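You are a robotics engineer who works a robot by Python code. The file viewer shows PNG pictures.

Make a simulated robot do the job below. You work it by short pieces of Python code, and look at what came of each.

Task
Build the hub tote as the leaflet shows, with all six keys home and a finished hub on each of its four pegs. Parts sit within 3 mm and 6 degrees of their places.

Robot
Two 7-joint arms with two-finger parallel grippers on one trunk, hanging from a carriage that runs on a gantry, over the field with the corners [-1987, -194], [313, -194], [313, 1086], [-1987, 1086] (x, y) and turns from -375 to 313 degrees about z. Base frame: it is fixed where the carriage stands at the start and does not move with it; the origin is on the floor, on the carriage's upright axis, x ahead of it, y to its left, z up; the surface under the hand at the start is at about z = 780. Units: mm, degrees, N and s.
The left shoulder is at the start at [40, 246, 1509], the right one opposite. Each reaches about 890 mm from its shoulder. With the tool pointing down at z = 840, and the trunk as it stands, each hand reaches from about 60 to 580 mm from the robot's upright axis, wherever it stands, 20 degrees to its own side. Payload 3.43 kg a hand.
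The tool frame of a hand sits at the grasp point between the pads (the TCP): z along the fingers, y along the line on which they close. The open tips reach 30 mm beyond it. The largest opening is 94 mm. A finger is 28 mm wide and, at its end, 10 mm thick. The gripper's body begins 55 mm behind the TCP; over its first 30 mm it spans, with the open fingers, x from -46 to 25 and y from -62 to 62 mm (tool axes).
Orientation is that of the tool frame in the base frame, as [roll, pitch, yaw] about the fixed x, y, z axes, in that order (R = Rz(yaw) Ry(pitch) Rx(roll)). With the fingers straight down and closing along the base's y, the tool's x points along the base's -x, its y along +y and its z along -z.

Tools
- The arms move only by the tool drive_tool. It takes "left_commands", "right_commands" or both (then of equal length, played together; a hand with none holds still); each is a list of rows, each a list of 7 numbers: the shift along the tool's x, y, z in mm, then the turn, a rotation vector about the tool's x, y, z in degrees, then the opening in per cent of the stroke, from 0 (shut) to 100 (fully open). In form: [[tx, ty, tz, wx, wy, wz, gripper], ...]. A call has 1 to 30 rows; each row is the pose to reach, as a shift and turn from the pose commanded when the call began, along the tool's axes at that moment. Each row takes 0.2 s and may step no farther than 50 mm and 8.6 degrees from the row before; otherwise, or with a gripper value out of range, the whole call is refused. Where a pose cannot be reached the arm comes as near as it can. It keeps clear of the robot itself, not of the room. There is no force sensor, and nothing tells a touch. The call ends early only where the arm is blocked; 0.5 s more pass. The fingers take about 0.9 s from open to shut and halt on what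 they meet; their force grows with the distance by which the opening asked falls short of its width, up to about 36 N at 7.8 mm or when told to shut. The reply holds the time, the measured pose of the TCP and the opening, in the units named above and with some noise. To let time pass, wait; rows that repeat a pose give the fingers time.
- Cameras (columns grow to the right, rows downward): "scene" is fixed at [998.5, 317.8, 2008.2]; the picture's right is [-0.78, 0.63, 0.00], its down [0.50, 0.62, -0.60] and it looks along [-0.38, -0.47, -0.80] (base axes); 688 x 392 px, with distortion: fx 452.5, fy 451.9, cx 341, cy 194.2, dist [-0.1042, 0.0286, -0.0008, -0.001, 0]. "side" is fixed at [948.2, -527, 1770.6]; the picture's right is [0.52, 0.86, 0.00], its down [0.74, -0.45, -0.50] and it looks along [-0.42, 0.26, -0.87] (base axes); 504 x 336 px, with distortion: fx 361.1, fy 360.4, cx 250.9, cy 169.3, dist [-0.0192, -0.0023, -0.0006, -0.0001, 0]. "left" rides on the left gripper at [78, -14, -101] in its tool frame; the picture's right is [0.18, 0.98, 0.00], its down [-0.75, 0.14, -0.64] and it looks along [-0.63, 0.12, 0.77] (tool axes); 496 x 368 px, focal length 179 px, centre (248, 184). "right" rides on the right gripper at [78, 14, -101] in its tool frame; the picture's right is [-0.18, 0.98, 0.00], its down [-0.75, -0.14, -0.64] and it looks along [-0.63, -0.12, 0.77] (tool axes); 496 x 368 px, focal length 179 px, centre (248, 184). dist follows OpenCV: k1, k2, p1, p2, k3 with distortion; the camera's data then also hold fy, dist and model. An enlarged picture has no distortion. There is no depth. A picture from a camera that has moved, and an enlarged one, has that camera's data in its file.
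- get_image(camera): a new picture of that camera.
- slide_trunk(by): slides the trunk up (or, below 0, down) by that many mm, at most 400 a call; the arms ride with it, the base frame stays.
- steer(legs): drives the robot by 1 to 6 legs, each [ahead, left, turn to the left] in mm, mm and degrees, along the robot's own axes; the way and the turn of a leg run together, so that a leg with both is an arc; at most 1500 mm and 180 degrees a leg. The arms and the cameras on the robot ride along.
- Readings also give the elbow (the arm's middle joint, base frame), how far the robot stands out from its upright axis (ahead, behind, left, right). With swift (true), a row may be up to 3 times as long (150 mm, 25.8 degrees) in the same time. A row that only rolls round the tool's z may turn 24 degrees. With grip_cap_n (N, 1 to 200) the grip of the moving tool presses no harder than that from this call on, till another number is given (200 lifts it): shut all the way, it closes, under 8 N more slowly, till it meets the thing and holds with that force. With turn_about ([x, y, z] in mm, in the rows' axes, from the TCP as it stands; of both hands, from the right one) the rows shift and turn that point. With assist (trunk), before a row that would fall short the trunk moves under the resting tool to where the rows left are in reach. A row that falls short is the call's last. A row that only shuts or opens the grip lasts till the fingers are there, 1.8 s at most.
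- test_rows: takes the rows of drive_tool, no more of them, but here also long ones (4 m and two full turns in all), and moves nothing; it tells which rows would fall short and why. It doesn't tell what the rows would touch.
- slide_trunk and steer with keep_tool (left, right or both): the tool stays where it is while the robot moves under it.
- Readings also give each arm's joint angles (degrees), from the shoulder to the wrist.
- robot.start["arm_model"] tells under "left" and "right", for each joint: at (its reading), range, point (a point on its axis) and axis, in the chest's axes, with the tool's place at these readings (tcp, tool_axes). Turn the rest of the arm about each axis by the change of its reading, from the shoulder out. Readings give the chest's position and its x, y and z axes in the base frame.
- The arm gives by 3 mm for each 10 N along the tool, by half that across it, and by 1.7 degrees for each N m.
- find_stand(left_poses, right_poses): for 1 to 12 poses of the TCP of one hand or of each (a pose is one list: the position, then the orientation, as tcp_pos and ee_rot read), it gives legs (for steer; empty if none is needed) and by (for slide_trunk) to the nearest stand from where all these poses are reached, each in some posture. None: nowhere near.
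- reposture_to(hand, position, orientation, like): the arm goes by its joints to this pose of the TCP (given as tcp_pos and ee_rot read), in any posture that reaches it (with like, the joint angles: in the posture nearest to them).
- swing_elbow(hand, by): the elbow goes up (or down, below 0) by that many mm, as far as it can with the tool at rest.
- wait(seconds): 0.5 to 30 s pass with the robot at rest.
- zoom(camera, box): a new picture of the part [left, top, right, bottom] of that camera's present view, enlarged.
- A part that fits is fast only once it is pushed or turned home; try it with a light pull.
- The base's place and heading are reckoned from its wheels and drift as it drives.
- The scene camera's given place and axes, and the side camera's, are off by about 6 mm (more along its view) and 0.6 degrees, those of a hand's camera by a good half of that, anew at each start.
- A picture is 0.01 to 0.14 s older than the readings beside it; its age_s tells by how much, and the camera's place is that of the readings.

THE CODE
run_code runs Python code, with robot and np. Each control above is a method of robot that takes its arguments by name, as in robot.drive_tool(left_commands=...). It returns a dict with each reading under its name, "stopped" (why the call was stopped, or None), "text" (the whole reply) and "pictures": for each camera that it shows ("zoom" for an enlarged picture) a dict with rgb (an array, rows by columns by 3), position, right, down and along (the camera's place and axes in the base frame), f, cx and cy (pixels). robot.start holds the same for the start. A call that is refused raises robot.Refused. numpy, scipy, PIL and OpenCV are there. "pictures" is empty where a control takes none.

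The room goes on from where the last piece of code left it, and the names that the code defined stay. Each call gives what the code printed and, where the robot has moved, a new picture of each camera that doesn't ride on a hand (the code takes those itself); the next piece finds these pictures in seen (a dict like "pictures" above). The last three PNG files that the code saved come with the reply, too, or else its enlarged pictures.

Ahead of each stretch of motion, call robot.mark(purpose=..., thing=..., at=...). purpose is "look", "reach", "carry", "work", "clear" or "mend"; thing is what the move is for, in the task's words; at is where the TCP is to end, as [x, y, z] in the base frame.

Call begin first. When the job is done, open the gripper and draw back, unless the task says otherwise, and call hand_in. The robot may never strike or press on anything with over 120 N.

Request:
begin()

```text
The code runs in /workdir/runs/start0.
t: 0.0
left_tcp_pos: [534.4, -5.0, 1126.3]
left_ee_rot: [179.9, 0.0, 180.0]
left_grip_width: 94.1
left_joint angles: [29.7, -11.5, -29.8, 76.1, 17.9, -108.2, 14.3]
left_elbow: [227.6, 163.9, 1235.4]
right_tcp_pos: [301.3, -460.8, 1058.0]
right_ee_rot: [-179.9, 0.1, 180.0]
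right_grip_width: 94.1
right_joint angles: [-11.3, 73.6, -10.8, 110.2, -74.2, -22.8, 106.9]
right_elbow: [50.6, -571.6, 1404.4]
trunk travel left (down, up): [-662.0, 119.0]
robot x, y, heading: [4.8, -0.5, -0.2]
stands out: [581.0, 94.0, 314.0, 646.0]
chest position: [-0.1, 0.5, 1508.5]
chest axes: [[1.0, 0.0, 0.0], [0.0, 1.0, 0.0], [0.0, 0.0, 1.0]]
at 0 s; pictures: scene, side
```

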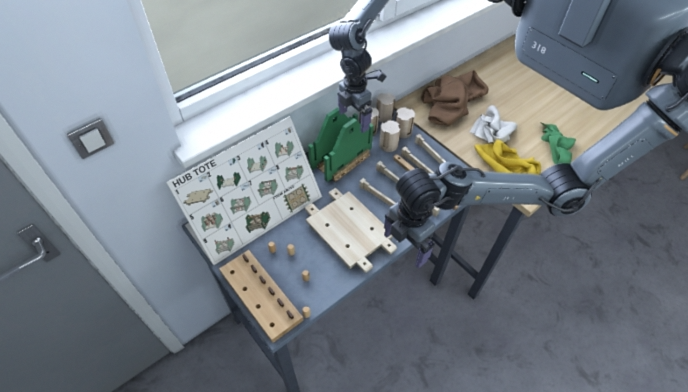

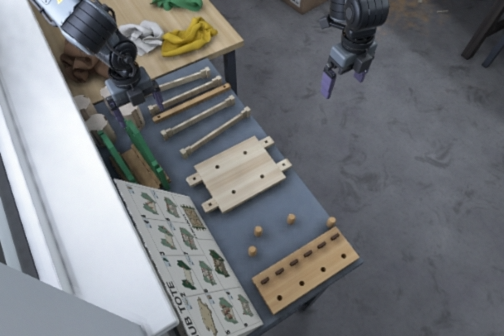

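```python
import json, cv2
from PIL import Image
print(robot.start.keys())
print(robot.start['text'] if 'text' in robot.start else '')
print(json.dumps(robot.start['arm_model'],default=str))
for k,v in robot.start['pictures'].items():
    print(k,{a:b for a,b in v.items() if a!='rgb'})
r=robot.zoom(camera='scene',box=[160,110,330,270])
print({a:b for a,b in r['pictures']['zoom'].items() if a!='rgb'}, r['pictures']['zoom']['rgb'].shape)
r=robot.zoom(camera='side',box=[100,170,270,336])
```

```text
dict_keys(['stopped', 'text', 't', 'left_tcp_pos', 'left_ee_rot', 'left_grip_width', 'left_joint angles', 'left_elbow', 'right_tcp_pos', 'right_ee_rot', 'right_grip_width', 'right_joint angles', 'right_elbow', 'trunk travel left (down, up)', 'robot x, y, heading', 'stands out', 'chest position', 'chest axes', 'pictures', 'arm_model'])
t: 0.0
left_tcp_pos: [534.4, -5.0, 1126.3]
left_ee_rot: [179.9, 0.0, 180.0]
left_grip_width: 94.1
left_joint angles: [29.7, -11.5, -29.8, 76.1, 17.9, -108.2, 14.3]
left_elbow: [227.6, 163.9, 1235.4]
right_tcp_pos: [301.3, -460.8, 1058.0]
right_ee_rot: [-179.9, 0.1, 180.0]
right_grip_width: 94.1
right_joint angles: [-11.3, 73.6, -10.8, 110.2, -74.2, -22.8, 106.9]
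right_elbow: [50.6, -571.6, 1404.4]
trunk travel left (down, up): [-662.0, 119.0]
robot x, y, heading: [4.8, -0.5, -0.2]
stands out: [581.0, 94.0, 314.0, 646.0]
chest position: [-0.1, 0.5, 1508.5]
chest axes: [[1.0, 0.0, 0.0], [0.0, 1.0, 0.0], [0.0, 0.0, 1.0]]
{"left": {"at": [29.74, -11.52, -29.81, 76.14, 17.9, -108.23, 14.27], "range": [[-66.0, 170.0], [-23.0, 147.0], [-147.0, 147.0], [2.0, 144.0], [-84.0, 84.0], [-115.0, 115.0], [-172.0, 172.0]], "point": [[40.0, 173.2, 0.0], [40.0, 246.2, 0.0], [89.4, 225.9, -86.5], [226.7, 163.3, -272.1], [462.6, 13.5, -217.5], [534.6, -4.8, -193.1], [534.6, -4.8, -248.1]], "axis": [[0.0, -1.0, 0.0], [0.8683, 0.0, 0.496], [-0.486, 0.1996, 0.8508], [-0.5176, -0.8502, -0.0962], [-0.3032, 0.0771, 0.9498], [-0.2466, -0.9691, 0.0], [0.0, 0.0, 1.0]], "slides": [false, false, false, false, false, false, false], "tcp": [534.6, -4.8, -383.1], "tool_axes": [[-1.0, 0.0001, 0.0], [0.0001, 1.0, 0.0], [0.0, 0.0, -1.0]]}, "right": {"at": [-11.29, 73.65, -10.85, 110.22, -74.24, -22.8, 106.94], "range": [[-66.0, 170.0], [-23.0, 147.0], [-147.0, 147.0], [2.0, 144.0], [-84.0, 84.0], [-115.0, 115.0], [-172.0, 172.0]], "point": [[40.0, -173.2, 0.0], [40.0, -246.2, 0.0], [34.4, -343.7, -28.0], [50.3, -569.6, -105.1], [310.5, -489.3, -188.3], [301.7, -460.4, -260.4], [301.6, -460.4, -315.4]], "axis": [[0.0, -1.0, 0.0], [-0.9806, 0.0, 0.1958], [-0.0551, -0.9595, -0.2761], [0.3691, -0.2765, 0.8873], [0.2689, -0.8821, -0.3868], [0.9564, 0.2919, -0.0007], [-0.0005, -0.0009, -1.0]], "slides": [false, false, false, false, false, false, false], "tcp": [301.6, -460.5, -450.4], "tool_axes": [[-1.0, -0.0006, 0.0005], [-0.0006, 1.0, -0.0009], [-0.0005, -0.0009, -1.0]]}}
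scene {'position': array([ 998.5,  317.8, 2008.2]), 'right': array([-0.7768,  0.6297,  0.    ]), 'down': array([ 0.5041,  0.6219, -0.5992]), 'along': array([-0.3773, -0.4655, -0.8006]), 'f': 452.5, 'cx': 341.0, 'cy': 194.2, 'fy': 451.9, 'dist': array([-0.1042,  0.0286, -0.0008, -0.001 ,  0.    ]), 'model': 'radial', 'age_s': 0.079}
right {'position': array([ 223.7, -445. , 1158. ]), 'right': array([1.835e-01, 9.830e-01, 1.000e-04]), 'down': array([ 0.7537, -0.1407,  0.642 ]), 'along': array([ 0.6312, -0.1177, -0.7667]), 'f': 178.9, 'cx': 248.0, 'cy': 184.0, 'age_s': 0.02}
left {'position': array([ 457. ,  -18.2, 1228. ]), 'right': array([-1.841e-01,  9.829e-01, -3.000e-04]), 'down': array([0.7533, 0.1413, 0.6423]), 'along': array([ 0.6313,  0.118 , -0.7664]), 'f': 178.9, 'cx': 248.0, 'cy': 184.0, 'age_s': 0.015}
side {'position': array([ 948.2, -527. , 1770.6]), 'right': array([0.517, 0.856, 0.   ]), 'down': array([ 0.7436, -0.4491, -0.4954]), 'along': array([-0.424 ,  0.2561, -0.8687]), 'f': 361.1, 'cx': 250.9, 'cy': 169.3, 'fy': 360.4, 'dist': array([-0.0192, -0.0023, -0.0006, -0.0001,  0.    ]), 'model': 'radial', 'age_s': 0.074}
{'position': array([ 998.5,  317.8, 2008.2]), 'right': array([-0.7768,  0.6297,  0.    ]), 'down': array([ 0.5041,  0.6219, -0.5992]), 'along': array([-0.3773, -0.4655, -0.8006]), 'f': 1077.0, 'cx': 576.5, 'cy': 204.1, 'age_s': 0.079} (389, 688, 3)
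at 0 s; pictures: 002_zoom.png, 003_zoom.png
```

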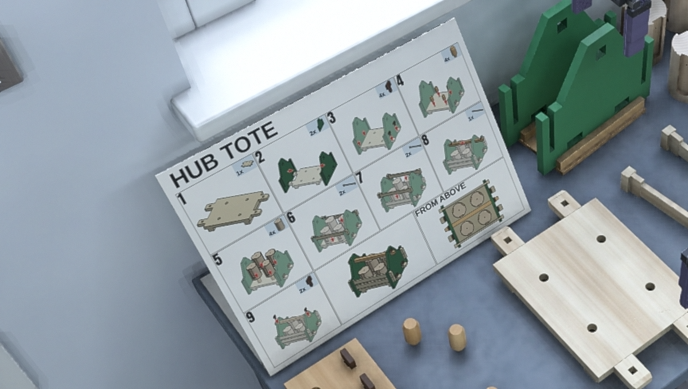

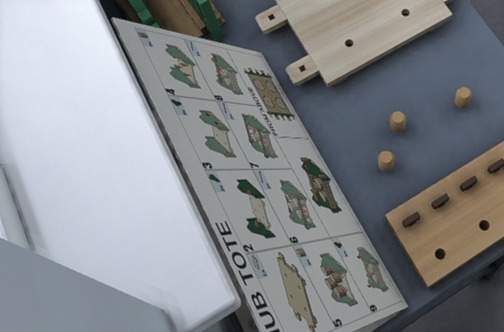

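```python
import os
def zs(cam,box,name,scale=2):
    r=robot.zoom(camera=cam,box=box)
    p=r['pictures']['zoom']
    im=Image.fromarray(p['rgb'])
    if scale!=1: im=im.resize((int(im.width*scale),int(im.height*scale)),Image.LANCZOS)
    im.save(name)
    return p
a=zs('scene',[170,150,275,210],'a.png')
b=zs('scene',[225,125,325,185],'b.png')
c=zs('scene',[180,195,285,262],'c.png')
```

```text
at 0 s; pictures: a.png, b.png, c.png
```

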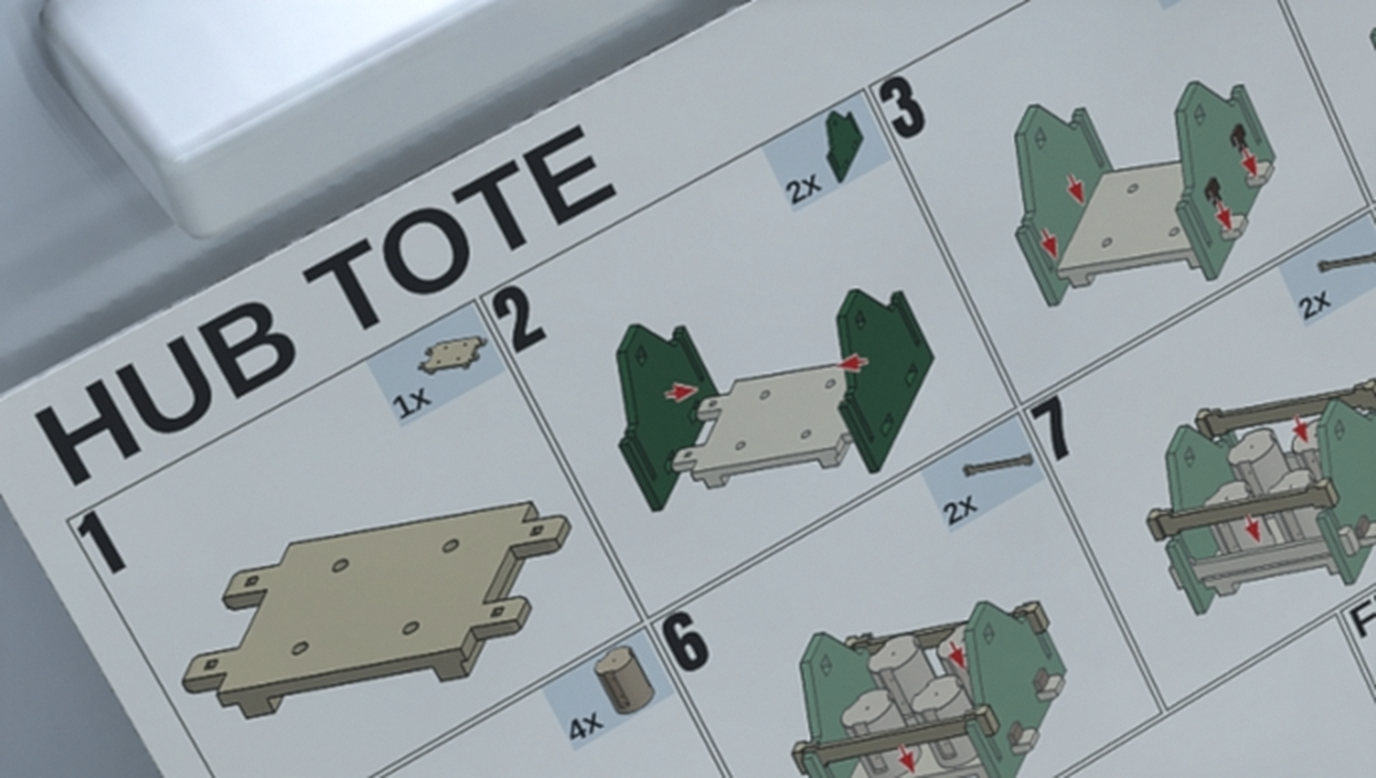

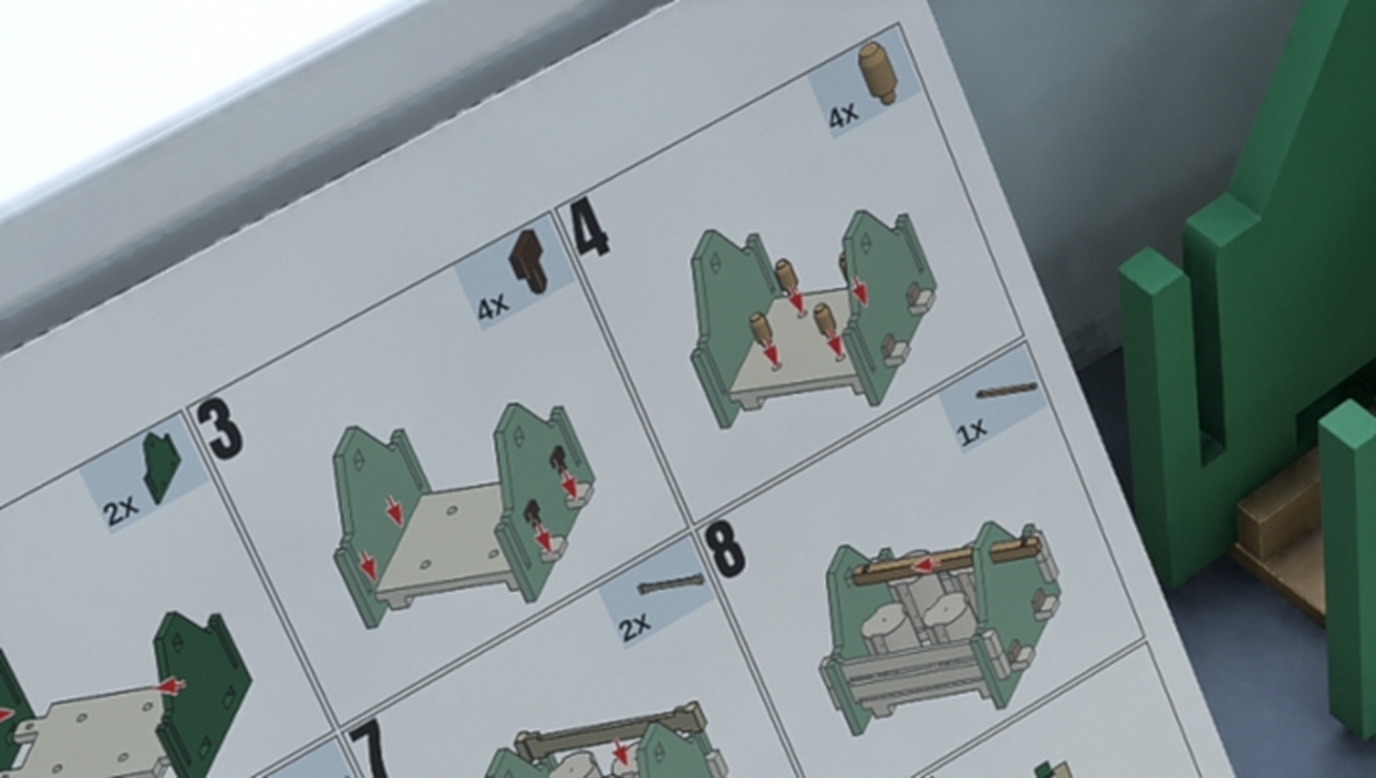

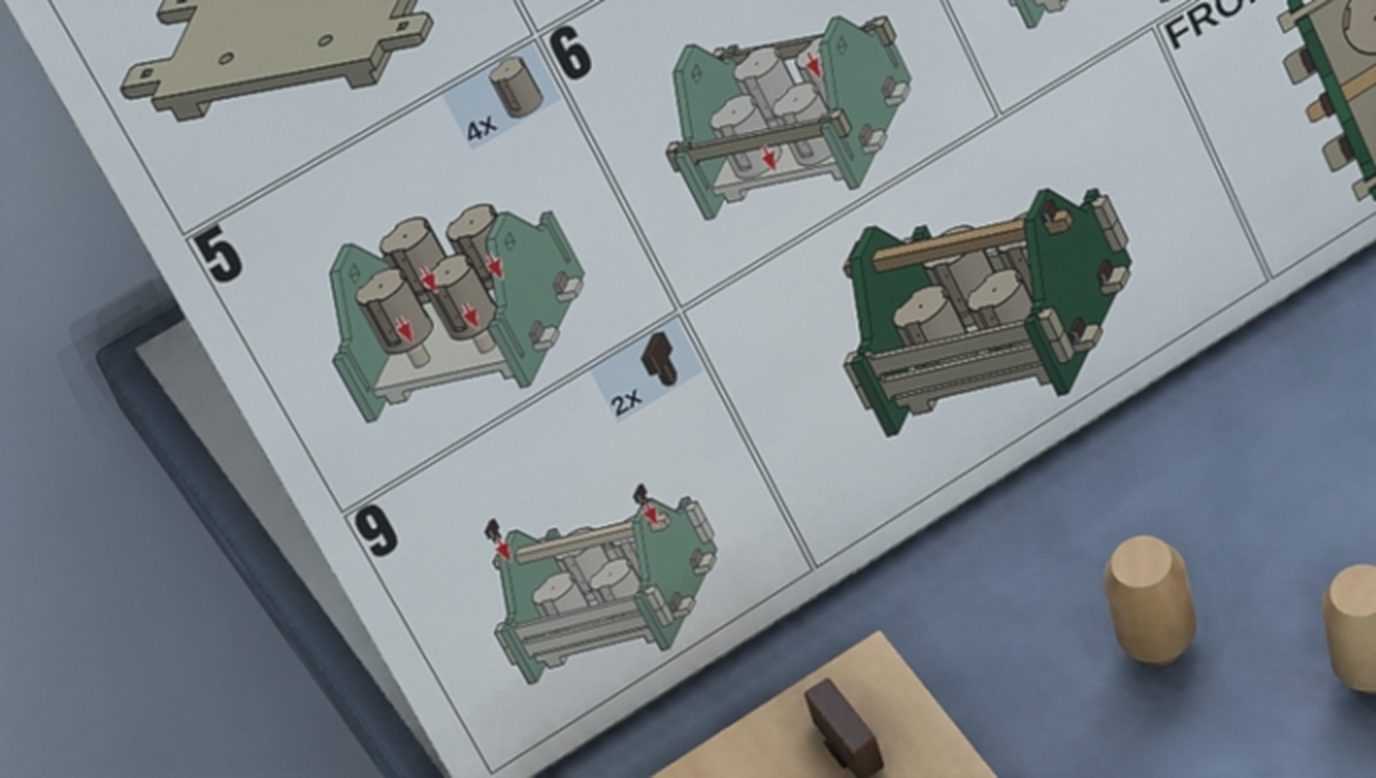

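```python
a=zs('scene',[235,165,335,225],'a.png')
b=zs('scene',[300,80,430,190],'b.png')
c=zs('scene',[340,120,470,230],'c.png')
```

```text
at 0 s; pictures: a.png, b.png, c.png
```

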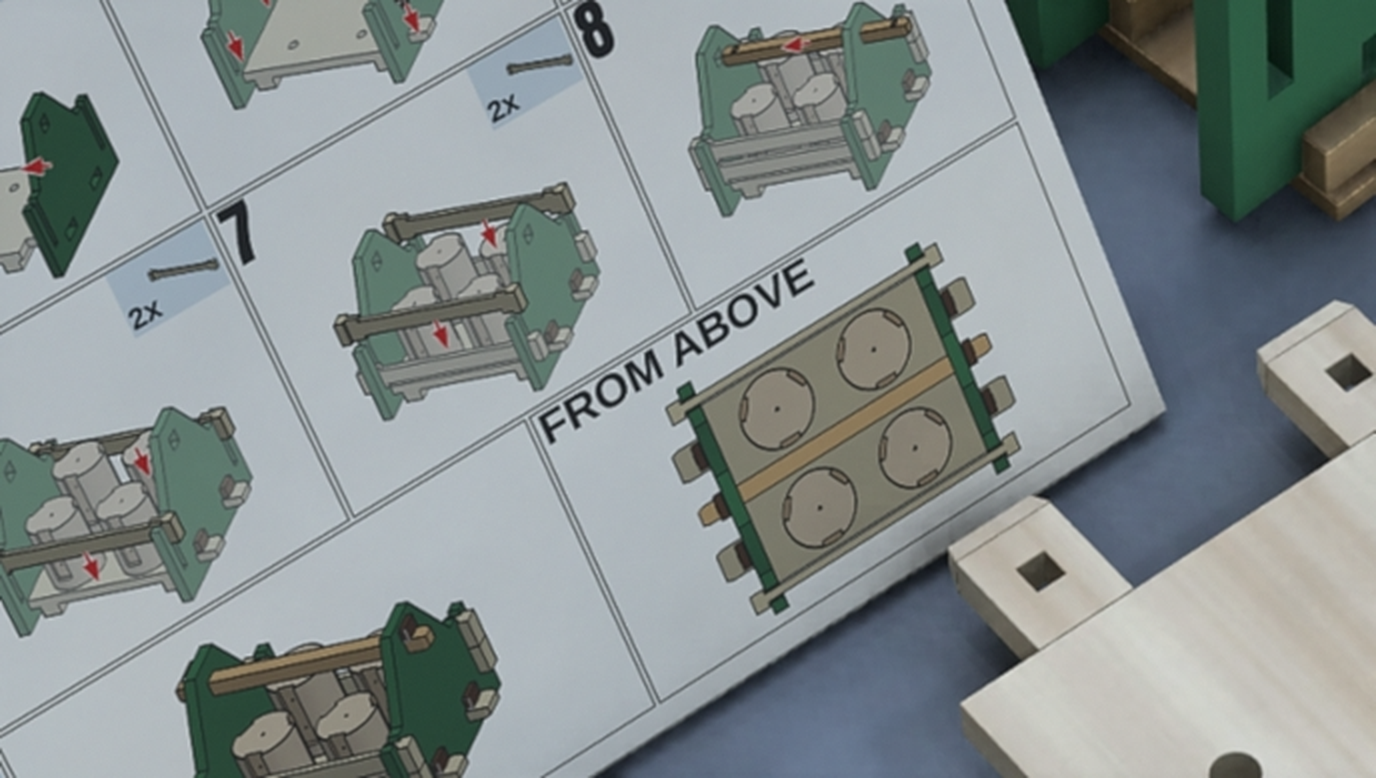

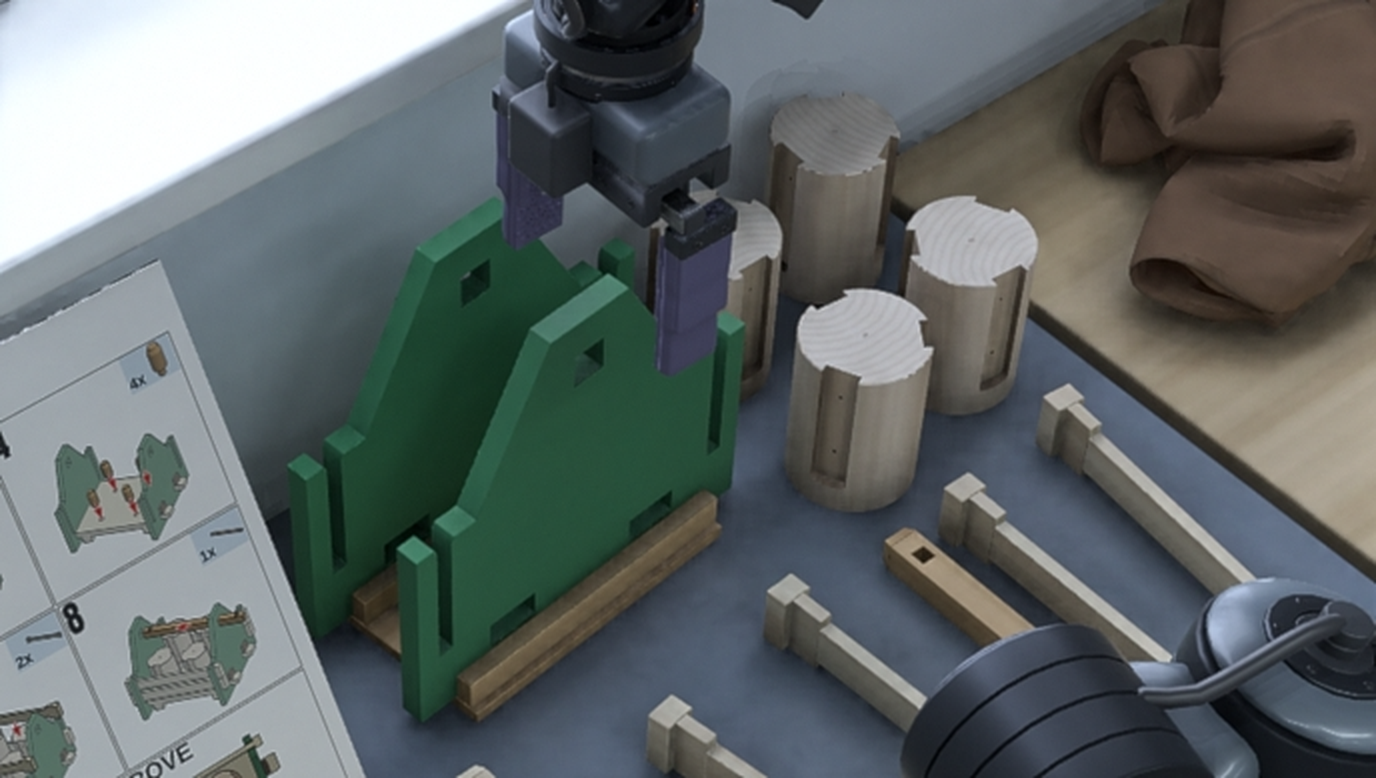

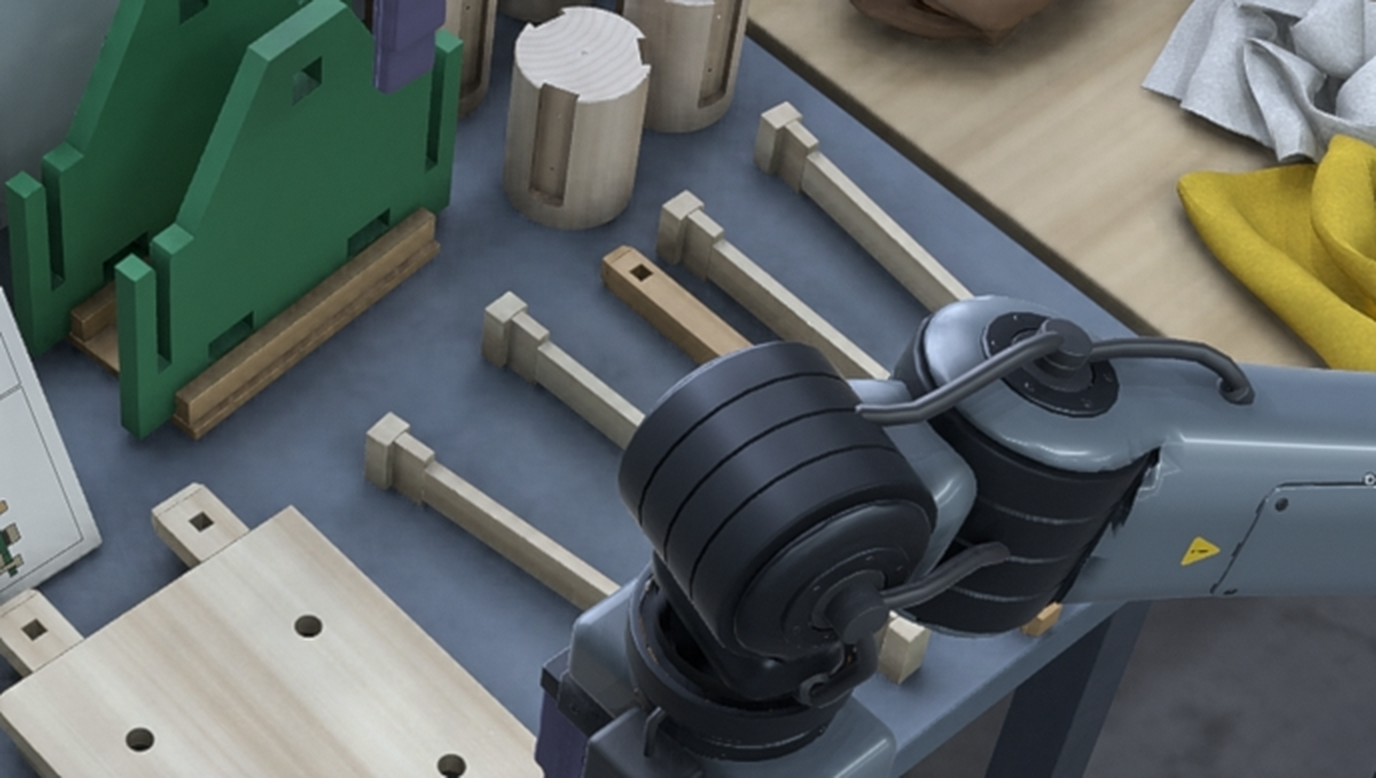

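```python
a=zs('side',[60,80,200,200],'a.png',2.5)
b=zs('side',[130,55,290,175],'b.png',2.5)
c=zs('side',[225,200,365,320],'c.png',2.5)
```

```text
at 0 s; pictures: a.png, b.png, c.png
```

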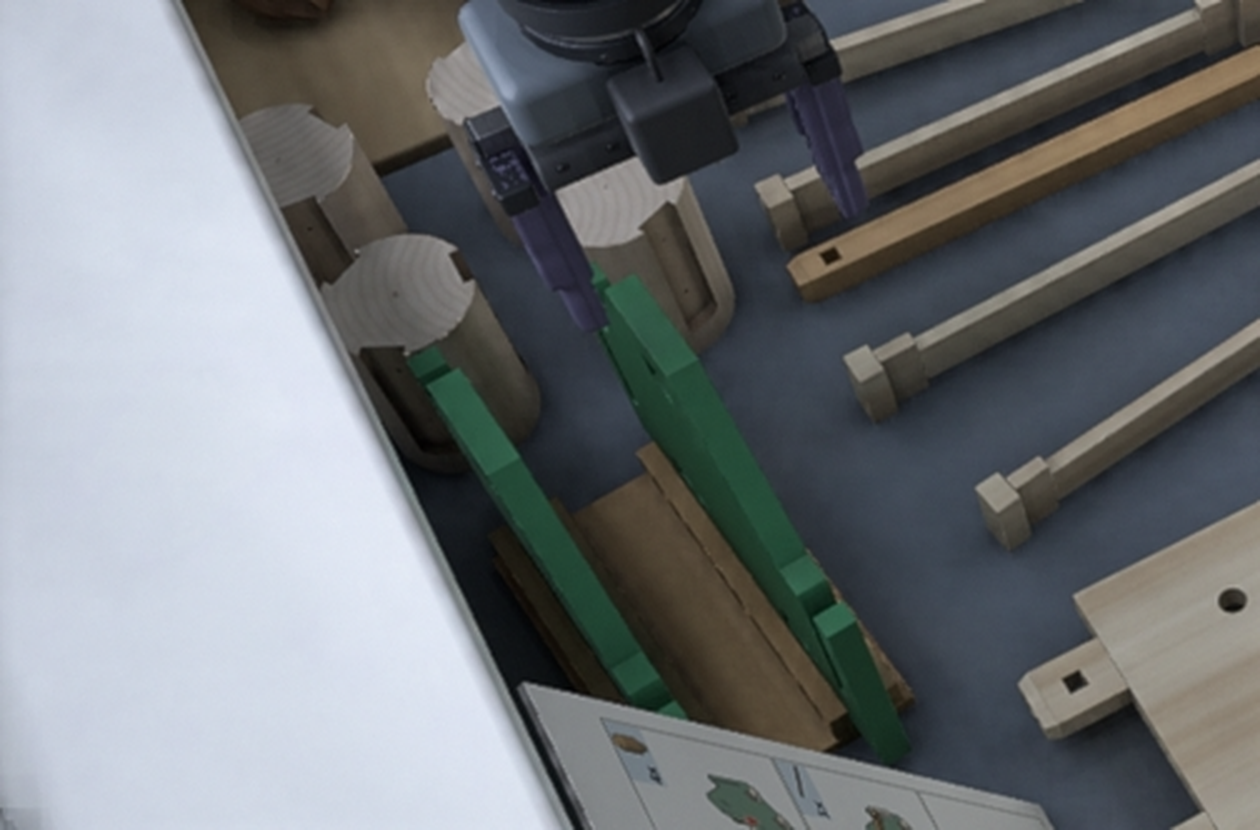

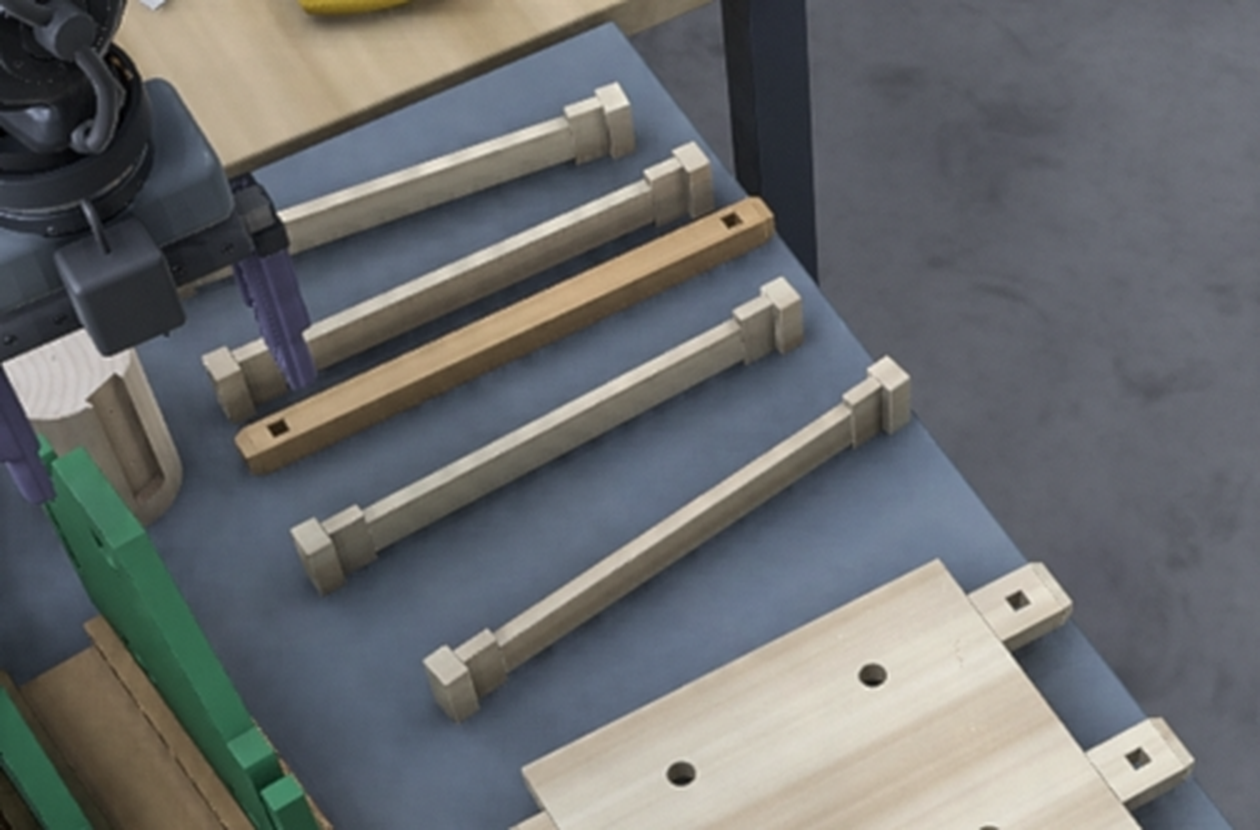

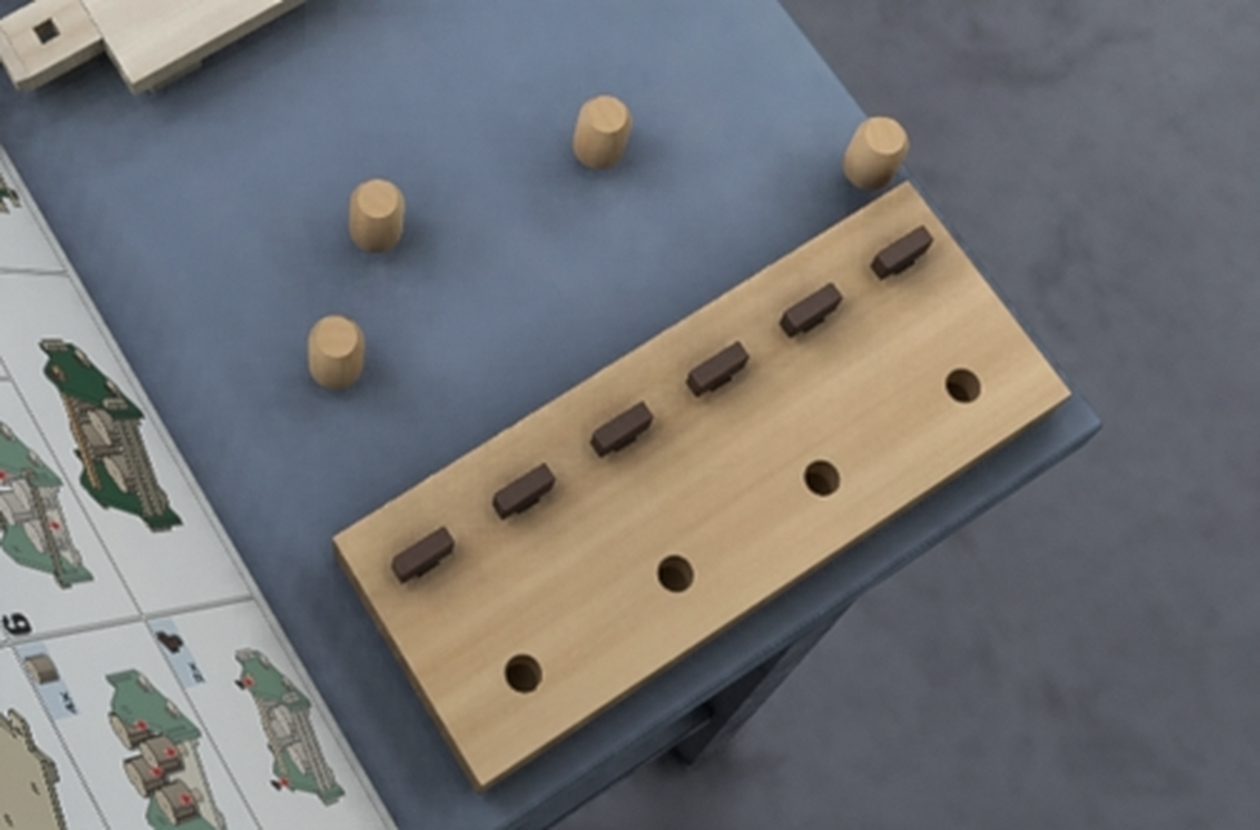

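```python
def gi(cam,name=None,scale=2):
    r=robot.get_image(camera=cam)
    p=r['pictures'][cam]
    if name:
        im=Image.fromarray(p['rgb']); im=im.resize((int(im.width*scale),int(im.height*scale)),Image.LANCZOS); im.save(name)
    return p
L0=gi('left','a.png'); R0=gi('right','b.png')
print({a:b for a,b in L0.items() if a!='rgb'})
S0=gi('scene','c.png')
```

```text
{'position': array([ 457. ,  -18.2, 1228. ]), 'right': array([-1.841e-01,  9.829e-01, -3.000e-04]), 'down': array([0.7533, 0.1413, 0.6423]), 'along': array([ 0.6313,  0.118 , -0.7664]), 'f': 178.9, 'cx': 248.0, 'cy': 184.0, 'age_s': 0.015}
at 0 s; pictures: a.png, b.png, c.png
```

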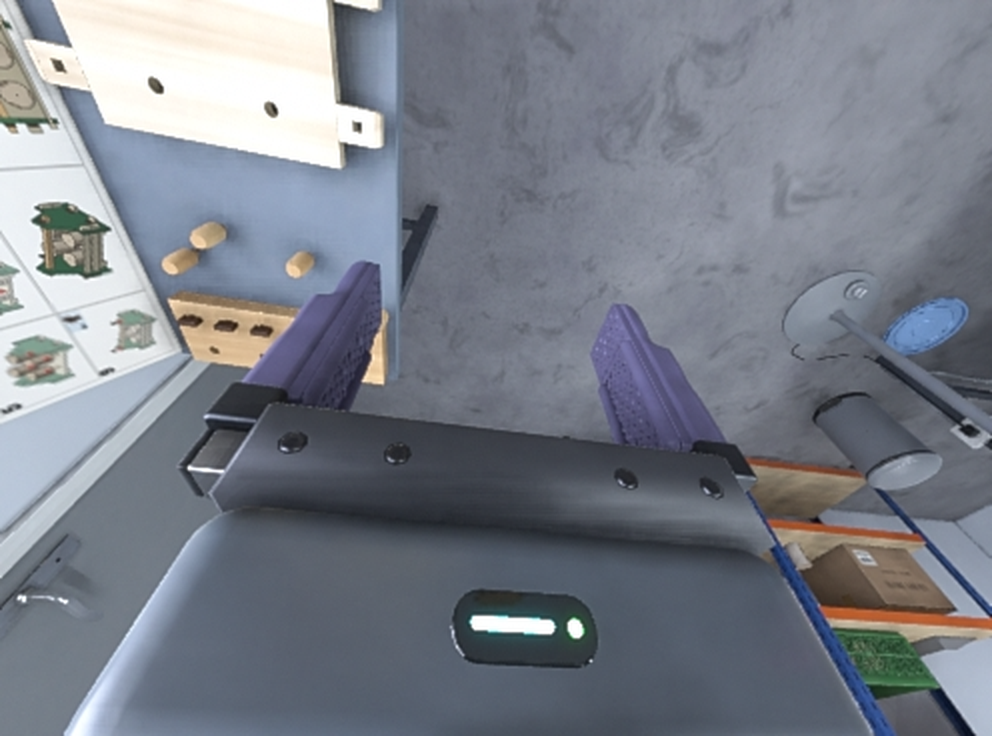

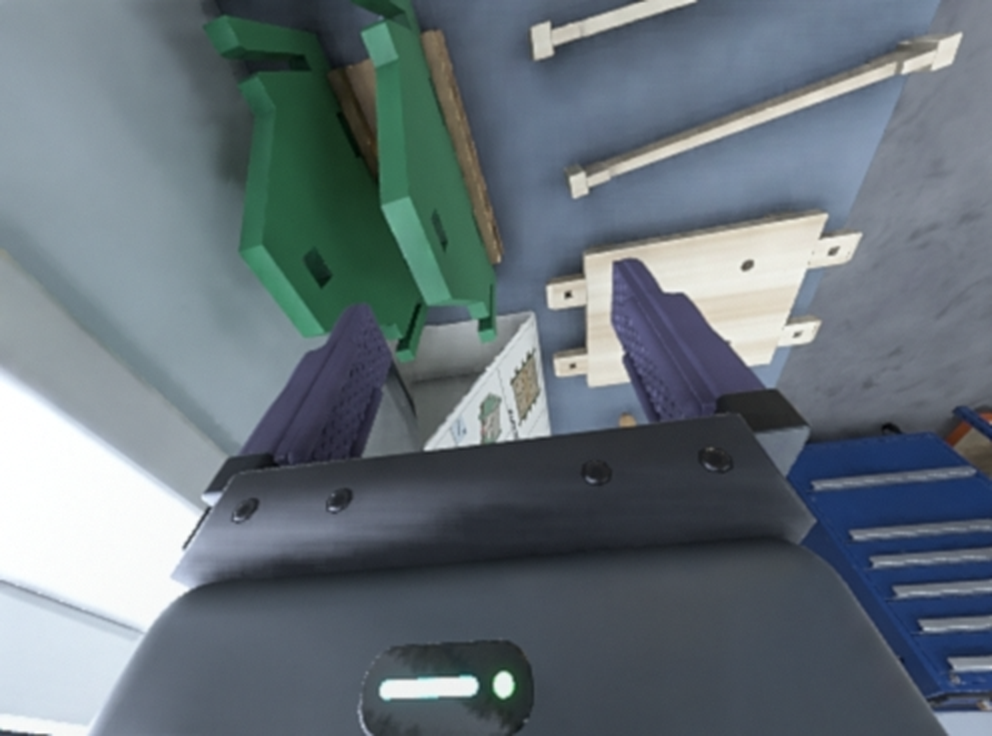

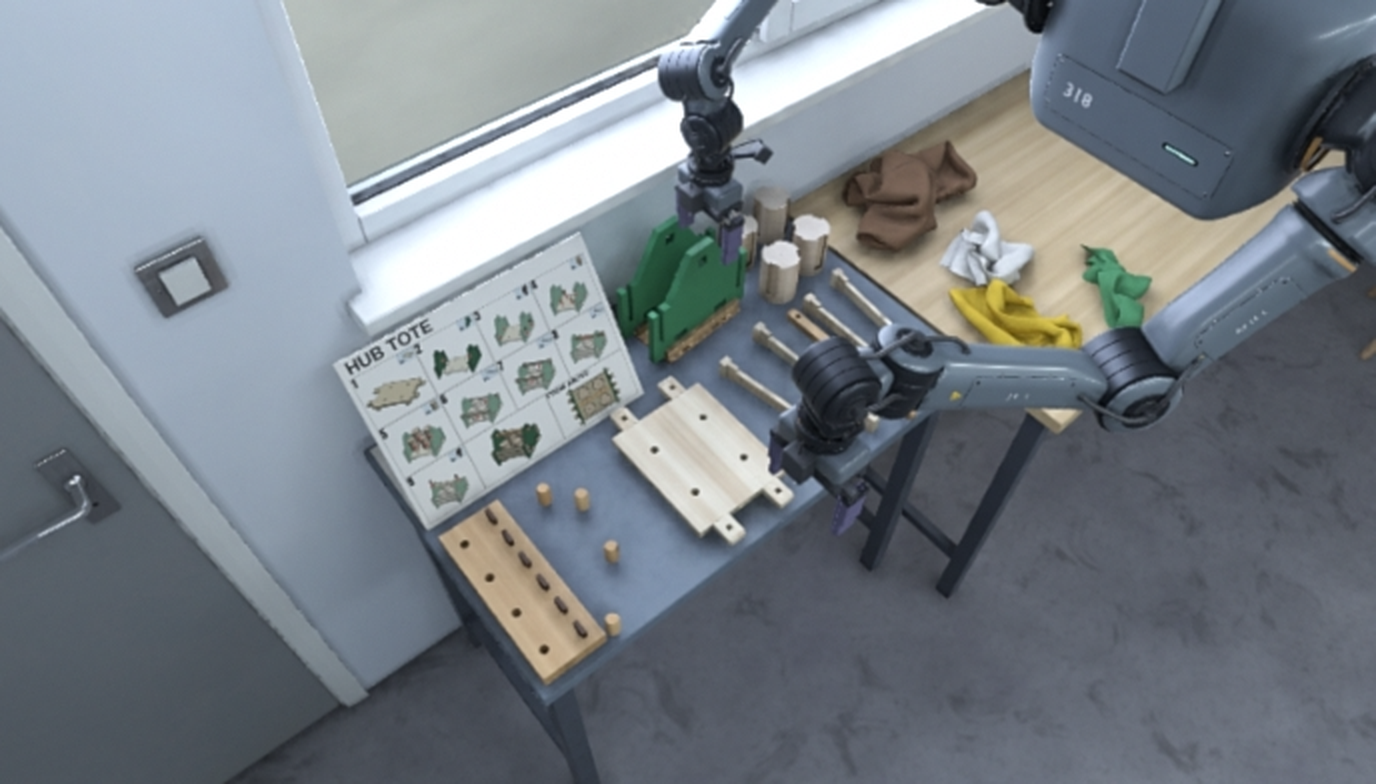

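```python
lib = r'''
import numpy as np, cv2, pickle
from PIL import Image, ImageDraw
from scipy.spatial.transform import Rotation as Rot
from scipy.optimize import least_squares
from scipy import ndimage as ndi
np.set_printoptions(precision=2,suppress=True,linewidth=160)
SH={}
CORR={c:np.zeros(6) for c in ['scene','side','left','right']}   # shift (cam axes, mm), turn (cam axes, deg)
def rpy2R(r): return Rot.from_euler('xyz',r,degrees=True).as_matrix()
def R2rpy(R): return Rot.from_matrix(R).as_euler('xyz',degrees=True)
def rv2R(v): return Rot.from_rotvec(np.radians(np.asarray(v,float))).as_matrix()
def R2rv(R): return np.degrees(Rot.from_matrix(R).as_rotvec())
def Rz(a): return rv2R([0,0,a])
def mk(p,cam,r=None):
    R=np.array([p['right'],p['down'],p['along']],float).T
    U,_,Vt=np.linalg.svd(R); R=U@Vt
    s=dict(rgb=p['rgb'],cam=cam,pos=np.array(p['position'],float),R=R,f=p['f'],fy=p.get('fy',p['f']),cx=p['cx'],cy=p['cy'],dist=p.get('dist',None))
    if r is not None:
        s['read']={k:v for k,v in r.items() if k not in('pictures','text')}
    return s
def shot(cam,box=None,name=None):
    if box is None:
        r=robot.get_image(camera=cam); s=mk(r['pictures'][cam],cam,r)
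    else:
        r=robot.zoom(camera=cam,box=[int(round(b)) for b in box]); s=mk(r['pictures']['zoom'],cam,r)
    if name: SH[name]=s
    return s
def campose(s,corr=None):
    c=(corr or CORR)[s['cam']]
    return s['pos']+s['R']@c[:3], s['R']@rv2R(c[3:])
def proj(s,X,corr=None):
    X=np.asarray(X,float); p,R=campose(s,corr)
    Y=(X-p)@R
    x=Y[...,0]/Y[...,2]; y=Y[...,1]/Y[...,2]
    if s['dist'] is not None:
        k1,k2,p1,p2,k3=s['dist']; r2=x*x+y*y; g=1+k1*r2+k2*r2*r2+k3*r2**3
        x,y=x*g+2*p1*x*y+p2*(r2+2*x*x), y*g+p1*(r2+2*y*y)+2*p2*x*y
    return np.stack([s['f']*x+s['cx'],s['fy']*y+s['cy']],-1)
def ray(s,uv,corr=None):
    p,R=campose(s,corr); u,v=uv
    x=(u-s['cx'])/s['f']; y=(v-s['cy'])/s['fy']
    if s['dist'] is not None:
        q=cv2.undistortPoints(np.array([[[x,y]]],float),np.eye(3),np.array(s['dist'],float))[0,0]; x,y=q
    d=R@np.array([x,y,1.]); return p,d/np.linalg.norm(d)
def onz(s,uv,z,corr=None):
    p,d=ray(s,uv,corr); return p+d*(z-p[2])/d[2]
def onplane(s,uv,p0,n):
    p,d=ray(s,uv); n=np.asarray(n,float); return p+d*((np.asarray(p0)-p)@n)/(d@n)
def tri(obs,corr=None):
    A=np.zeros((3,3)); b=np.zeros(3); rs=[]
    for s,uv in obs:
        if isinstance(s,str): s=SH[s]
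        p,d=ray(s,uv,corr); M=np.eye(3)-np.outer(d,d); A+=M; b+=M@p; rs.append((p,M))
    X=np.linalg.solve(A,b)
    return X,[round(float(np.linalg.norm(M@(X-p))),2) for p,M in rs]
def show(s,fn,scale=2,lines=None,pts=None,crop=None,gamma=1.0,grid=0):
    if isinstance(s,str): s=SH[s]
    a=s['rgb']
    if gamma!=1.0: a=(255*(a/255.)**gamma).astype(np.uint8)
    x0=y0=0
    if crop is not None:
        x0,y0,x1,y1=[int(c) for c in crop]; x0=max(x0,0); y0=max(y0,0); a=a[y0:y1,x0:x1]
    a=cv2.resize(a,None,fx=scale,fy=scale,interpolation=cv2.INTER_CUBIC).copy()
    T=lambda q:(np.asarray(q,float)-[x0,y0]+PO)*scale-0.5
    if grid:
        for gx in range(0,s['rgb'].shape[1],grid):
            u=int(round(T([gx,0])[0])); cv2.line(a,(u,0),(u,8),(255,255,0),1); cv2.putText(a,str(gx),(u+2,18),0,0.4,(255,255,0),1)
        for gy in range(0,s['rgb'].shape[0],grid):
            v=int(round(T([0,gy])[1])); cv2.line(a,(0,v),(8,v),(255,255,0),1); cv2.putText(a,str(gy),(10,v+4),0,0.4,(255,255,0),1)
    for L in (lines or []):
        col=(255,0,0)
        if isinstance(L,tuple): L,col=L
        L=np.asarray(L,float); p,R=campose(s)
        if (((L-p)@R)[:,2]<5).any(): continue
        q=np.round(np.clip(T(proj(s,L)),-1e5,1e5)*16).astype(np.int32)
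        cv2.polylines(a,[q],False,col,1,cv2.LINE_AA,4)
    for q in (pts if pts is not None else []):
        q=np.asarray(q,float)
        if len(q)==3: q=proj(s,q)
        q=np.round(T(q)*16).astype(int); cv2.circle(a,tuple(int(x) for x in q),32,(255,0,255),1,cv2.LINE_AA,4)
    if fn: Image.fromarray(a).save(fn)
    return a
PO=0.5
FULL={}
def zoomat(cam,X,w,name=None):
    # enlarged picture about the base point X, w source pixels wide
    s=shot(cam) if cam in('left','right') or cam not in FULL else FULL[cam]
    FULL[cam]=s
    H,W=s['rgb'].shape[:2]; u,v=proj(s,X); h=w*H/W
    l=min(max(u-w/2,0),W-w); t=min(max(v-h/2,0),H-h)
    return shot(cam,[l,t,l+w,t+h],name)
def montage(ims,fn,cols=2):
    h=max(i.shape[0] for i in ims); w=max(i.shape[1] for i in ims); rows=(len(ims)+cols-1)//cols
    M=np.zeros((rows*h,cols*w,3),np.uint8)
    for k,i in enumerate(ims): M[(k//cols)*h:(k//cols)*h+i.shape[0],(k%cols)*w:(k%cols)*w+i.shape[1]]=i
    Image.fromarray(M).save(fn)
'''
open('lib1.py','w').write(lib); exec(lib)
s=shot('scene',None,'scene0'); print(s['read'].keys())
s2=shot('side',None,'side0'); shot('left',None,'left0'); shot('right',None,'right0')
for n,(a,b) in dict(h1=((351.5,208.5),(217.5,167)),h2=((327.5,225),(233,191)),h3=((372,228.5),(245,153)),h4=((348,246),(261,176))).items():
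    print(n,tri([('scene0',a),('side0',b)]))
shot('scene',[285,180,420,275],'sb'); shot('side',[175,125,305,220],'db'); shot('left',[0,0,210,155],'lb'); shot('right',[260,85,440,215],'rb')
show('sb','a.png',2); show('db','b.png',2.5); show('rb','c.png',2.5)
```

```text
dict_keys(['stopped', 'taken'])
h1 (array([ 424.38, -324.33,  795.4 ]), [11.59, 11.59])
h2 (array([ 522.64, -323.99,  793.59]), [13.44, 13.44])
h3 (array([ 422.62, -224.27,  792.93]), [11.35, 11.35])
h4 (array([ 520.3 , -223.99,  790.07]), [12.91, 12.91])
at 0 s; pictures: a.png, b.png, c.png
```

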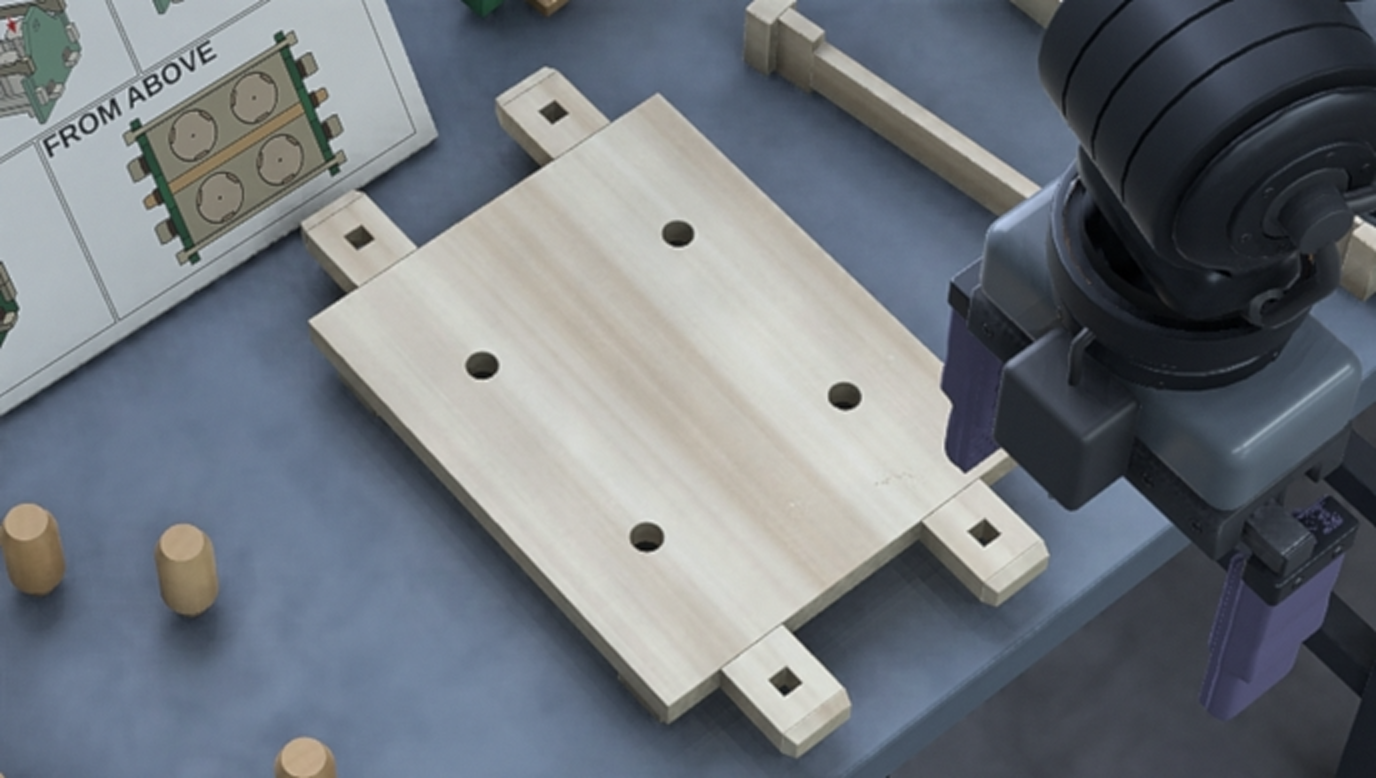

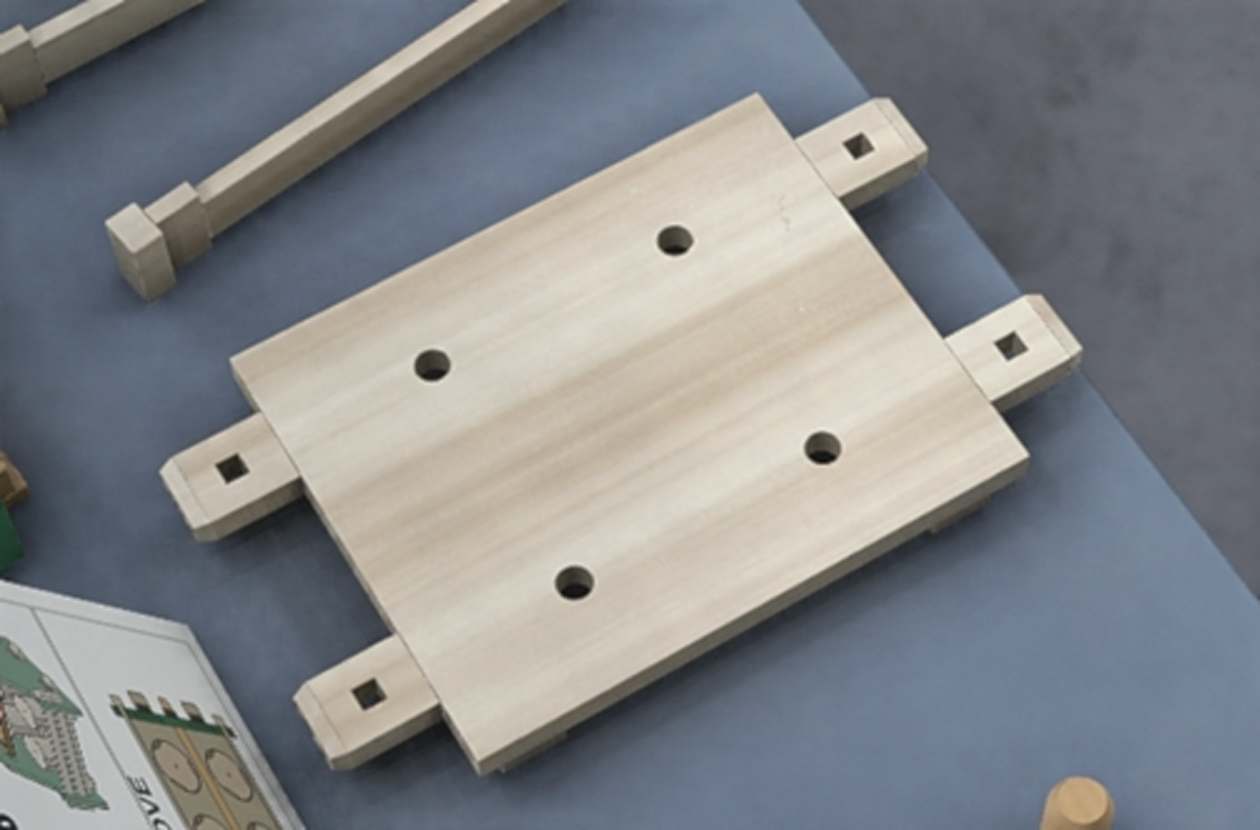

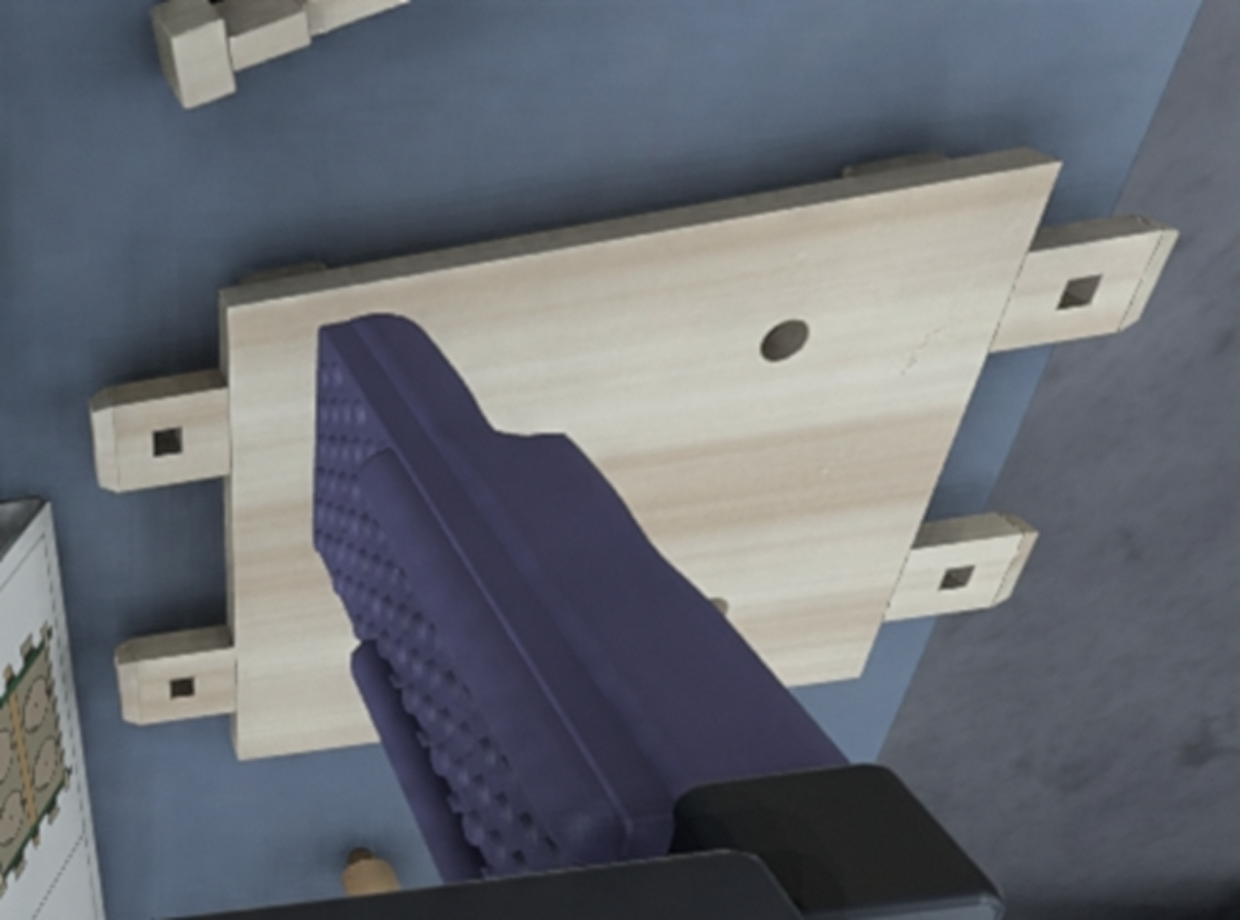

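```python
shot('left',[0,90,210,245],'lk'); shot('scene',[205,235,345,345],'sk'); shot('side',[235,200,370,320],'dk')
show('lb','a.png',2.5); show('lk','b.png',2.5); show('sk','c.png',2)
for n in ['lb','lk','sk','dk','rb','sb','db']: print(n,SH[n]['rgb'].shape,SH[n]['f'],SH[n]['cx'],SH[n]['cy'])
print(SH['lb']['read'])
```

```text
lb (368, 496, 3) 422.6 585.8 434.6
lk (368, 496, 3) 422.6 585.8 223.0
sk (389, 688, 3) 1550.6 574.6 -140.2
dk (332, 504, 3) 987.9 109.8 -84.2
rb (368, 496, 3) 493.0 -33.1 277.7
sb (389, 688, 3) 1835.9 296.7 57.8
db (332, 504, 3) 1257.7 289.9 154.4
{'stopped': None, '2.36 times; it has an f, cx and cy of its own': ''}
at 0 s; pictures: a.png, b.png, c.png
```

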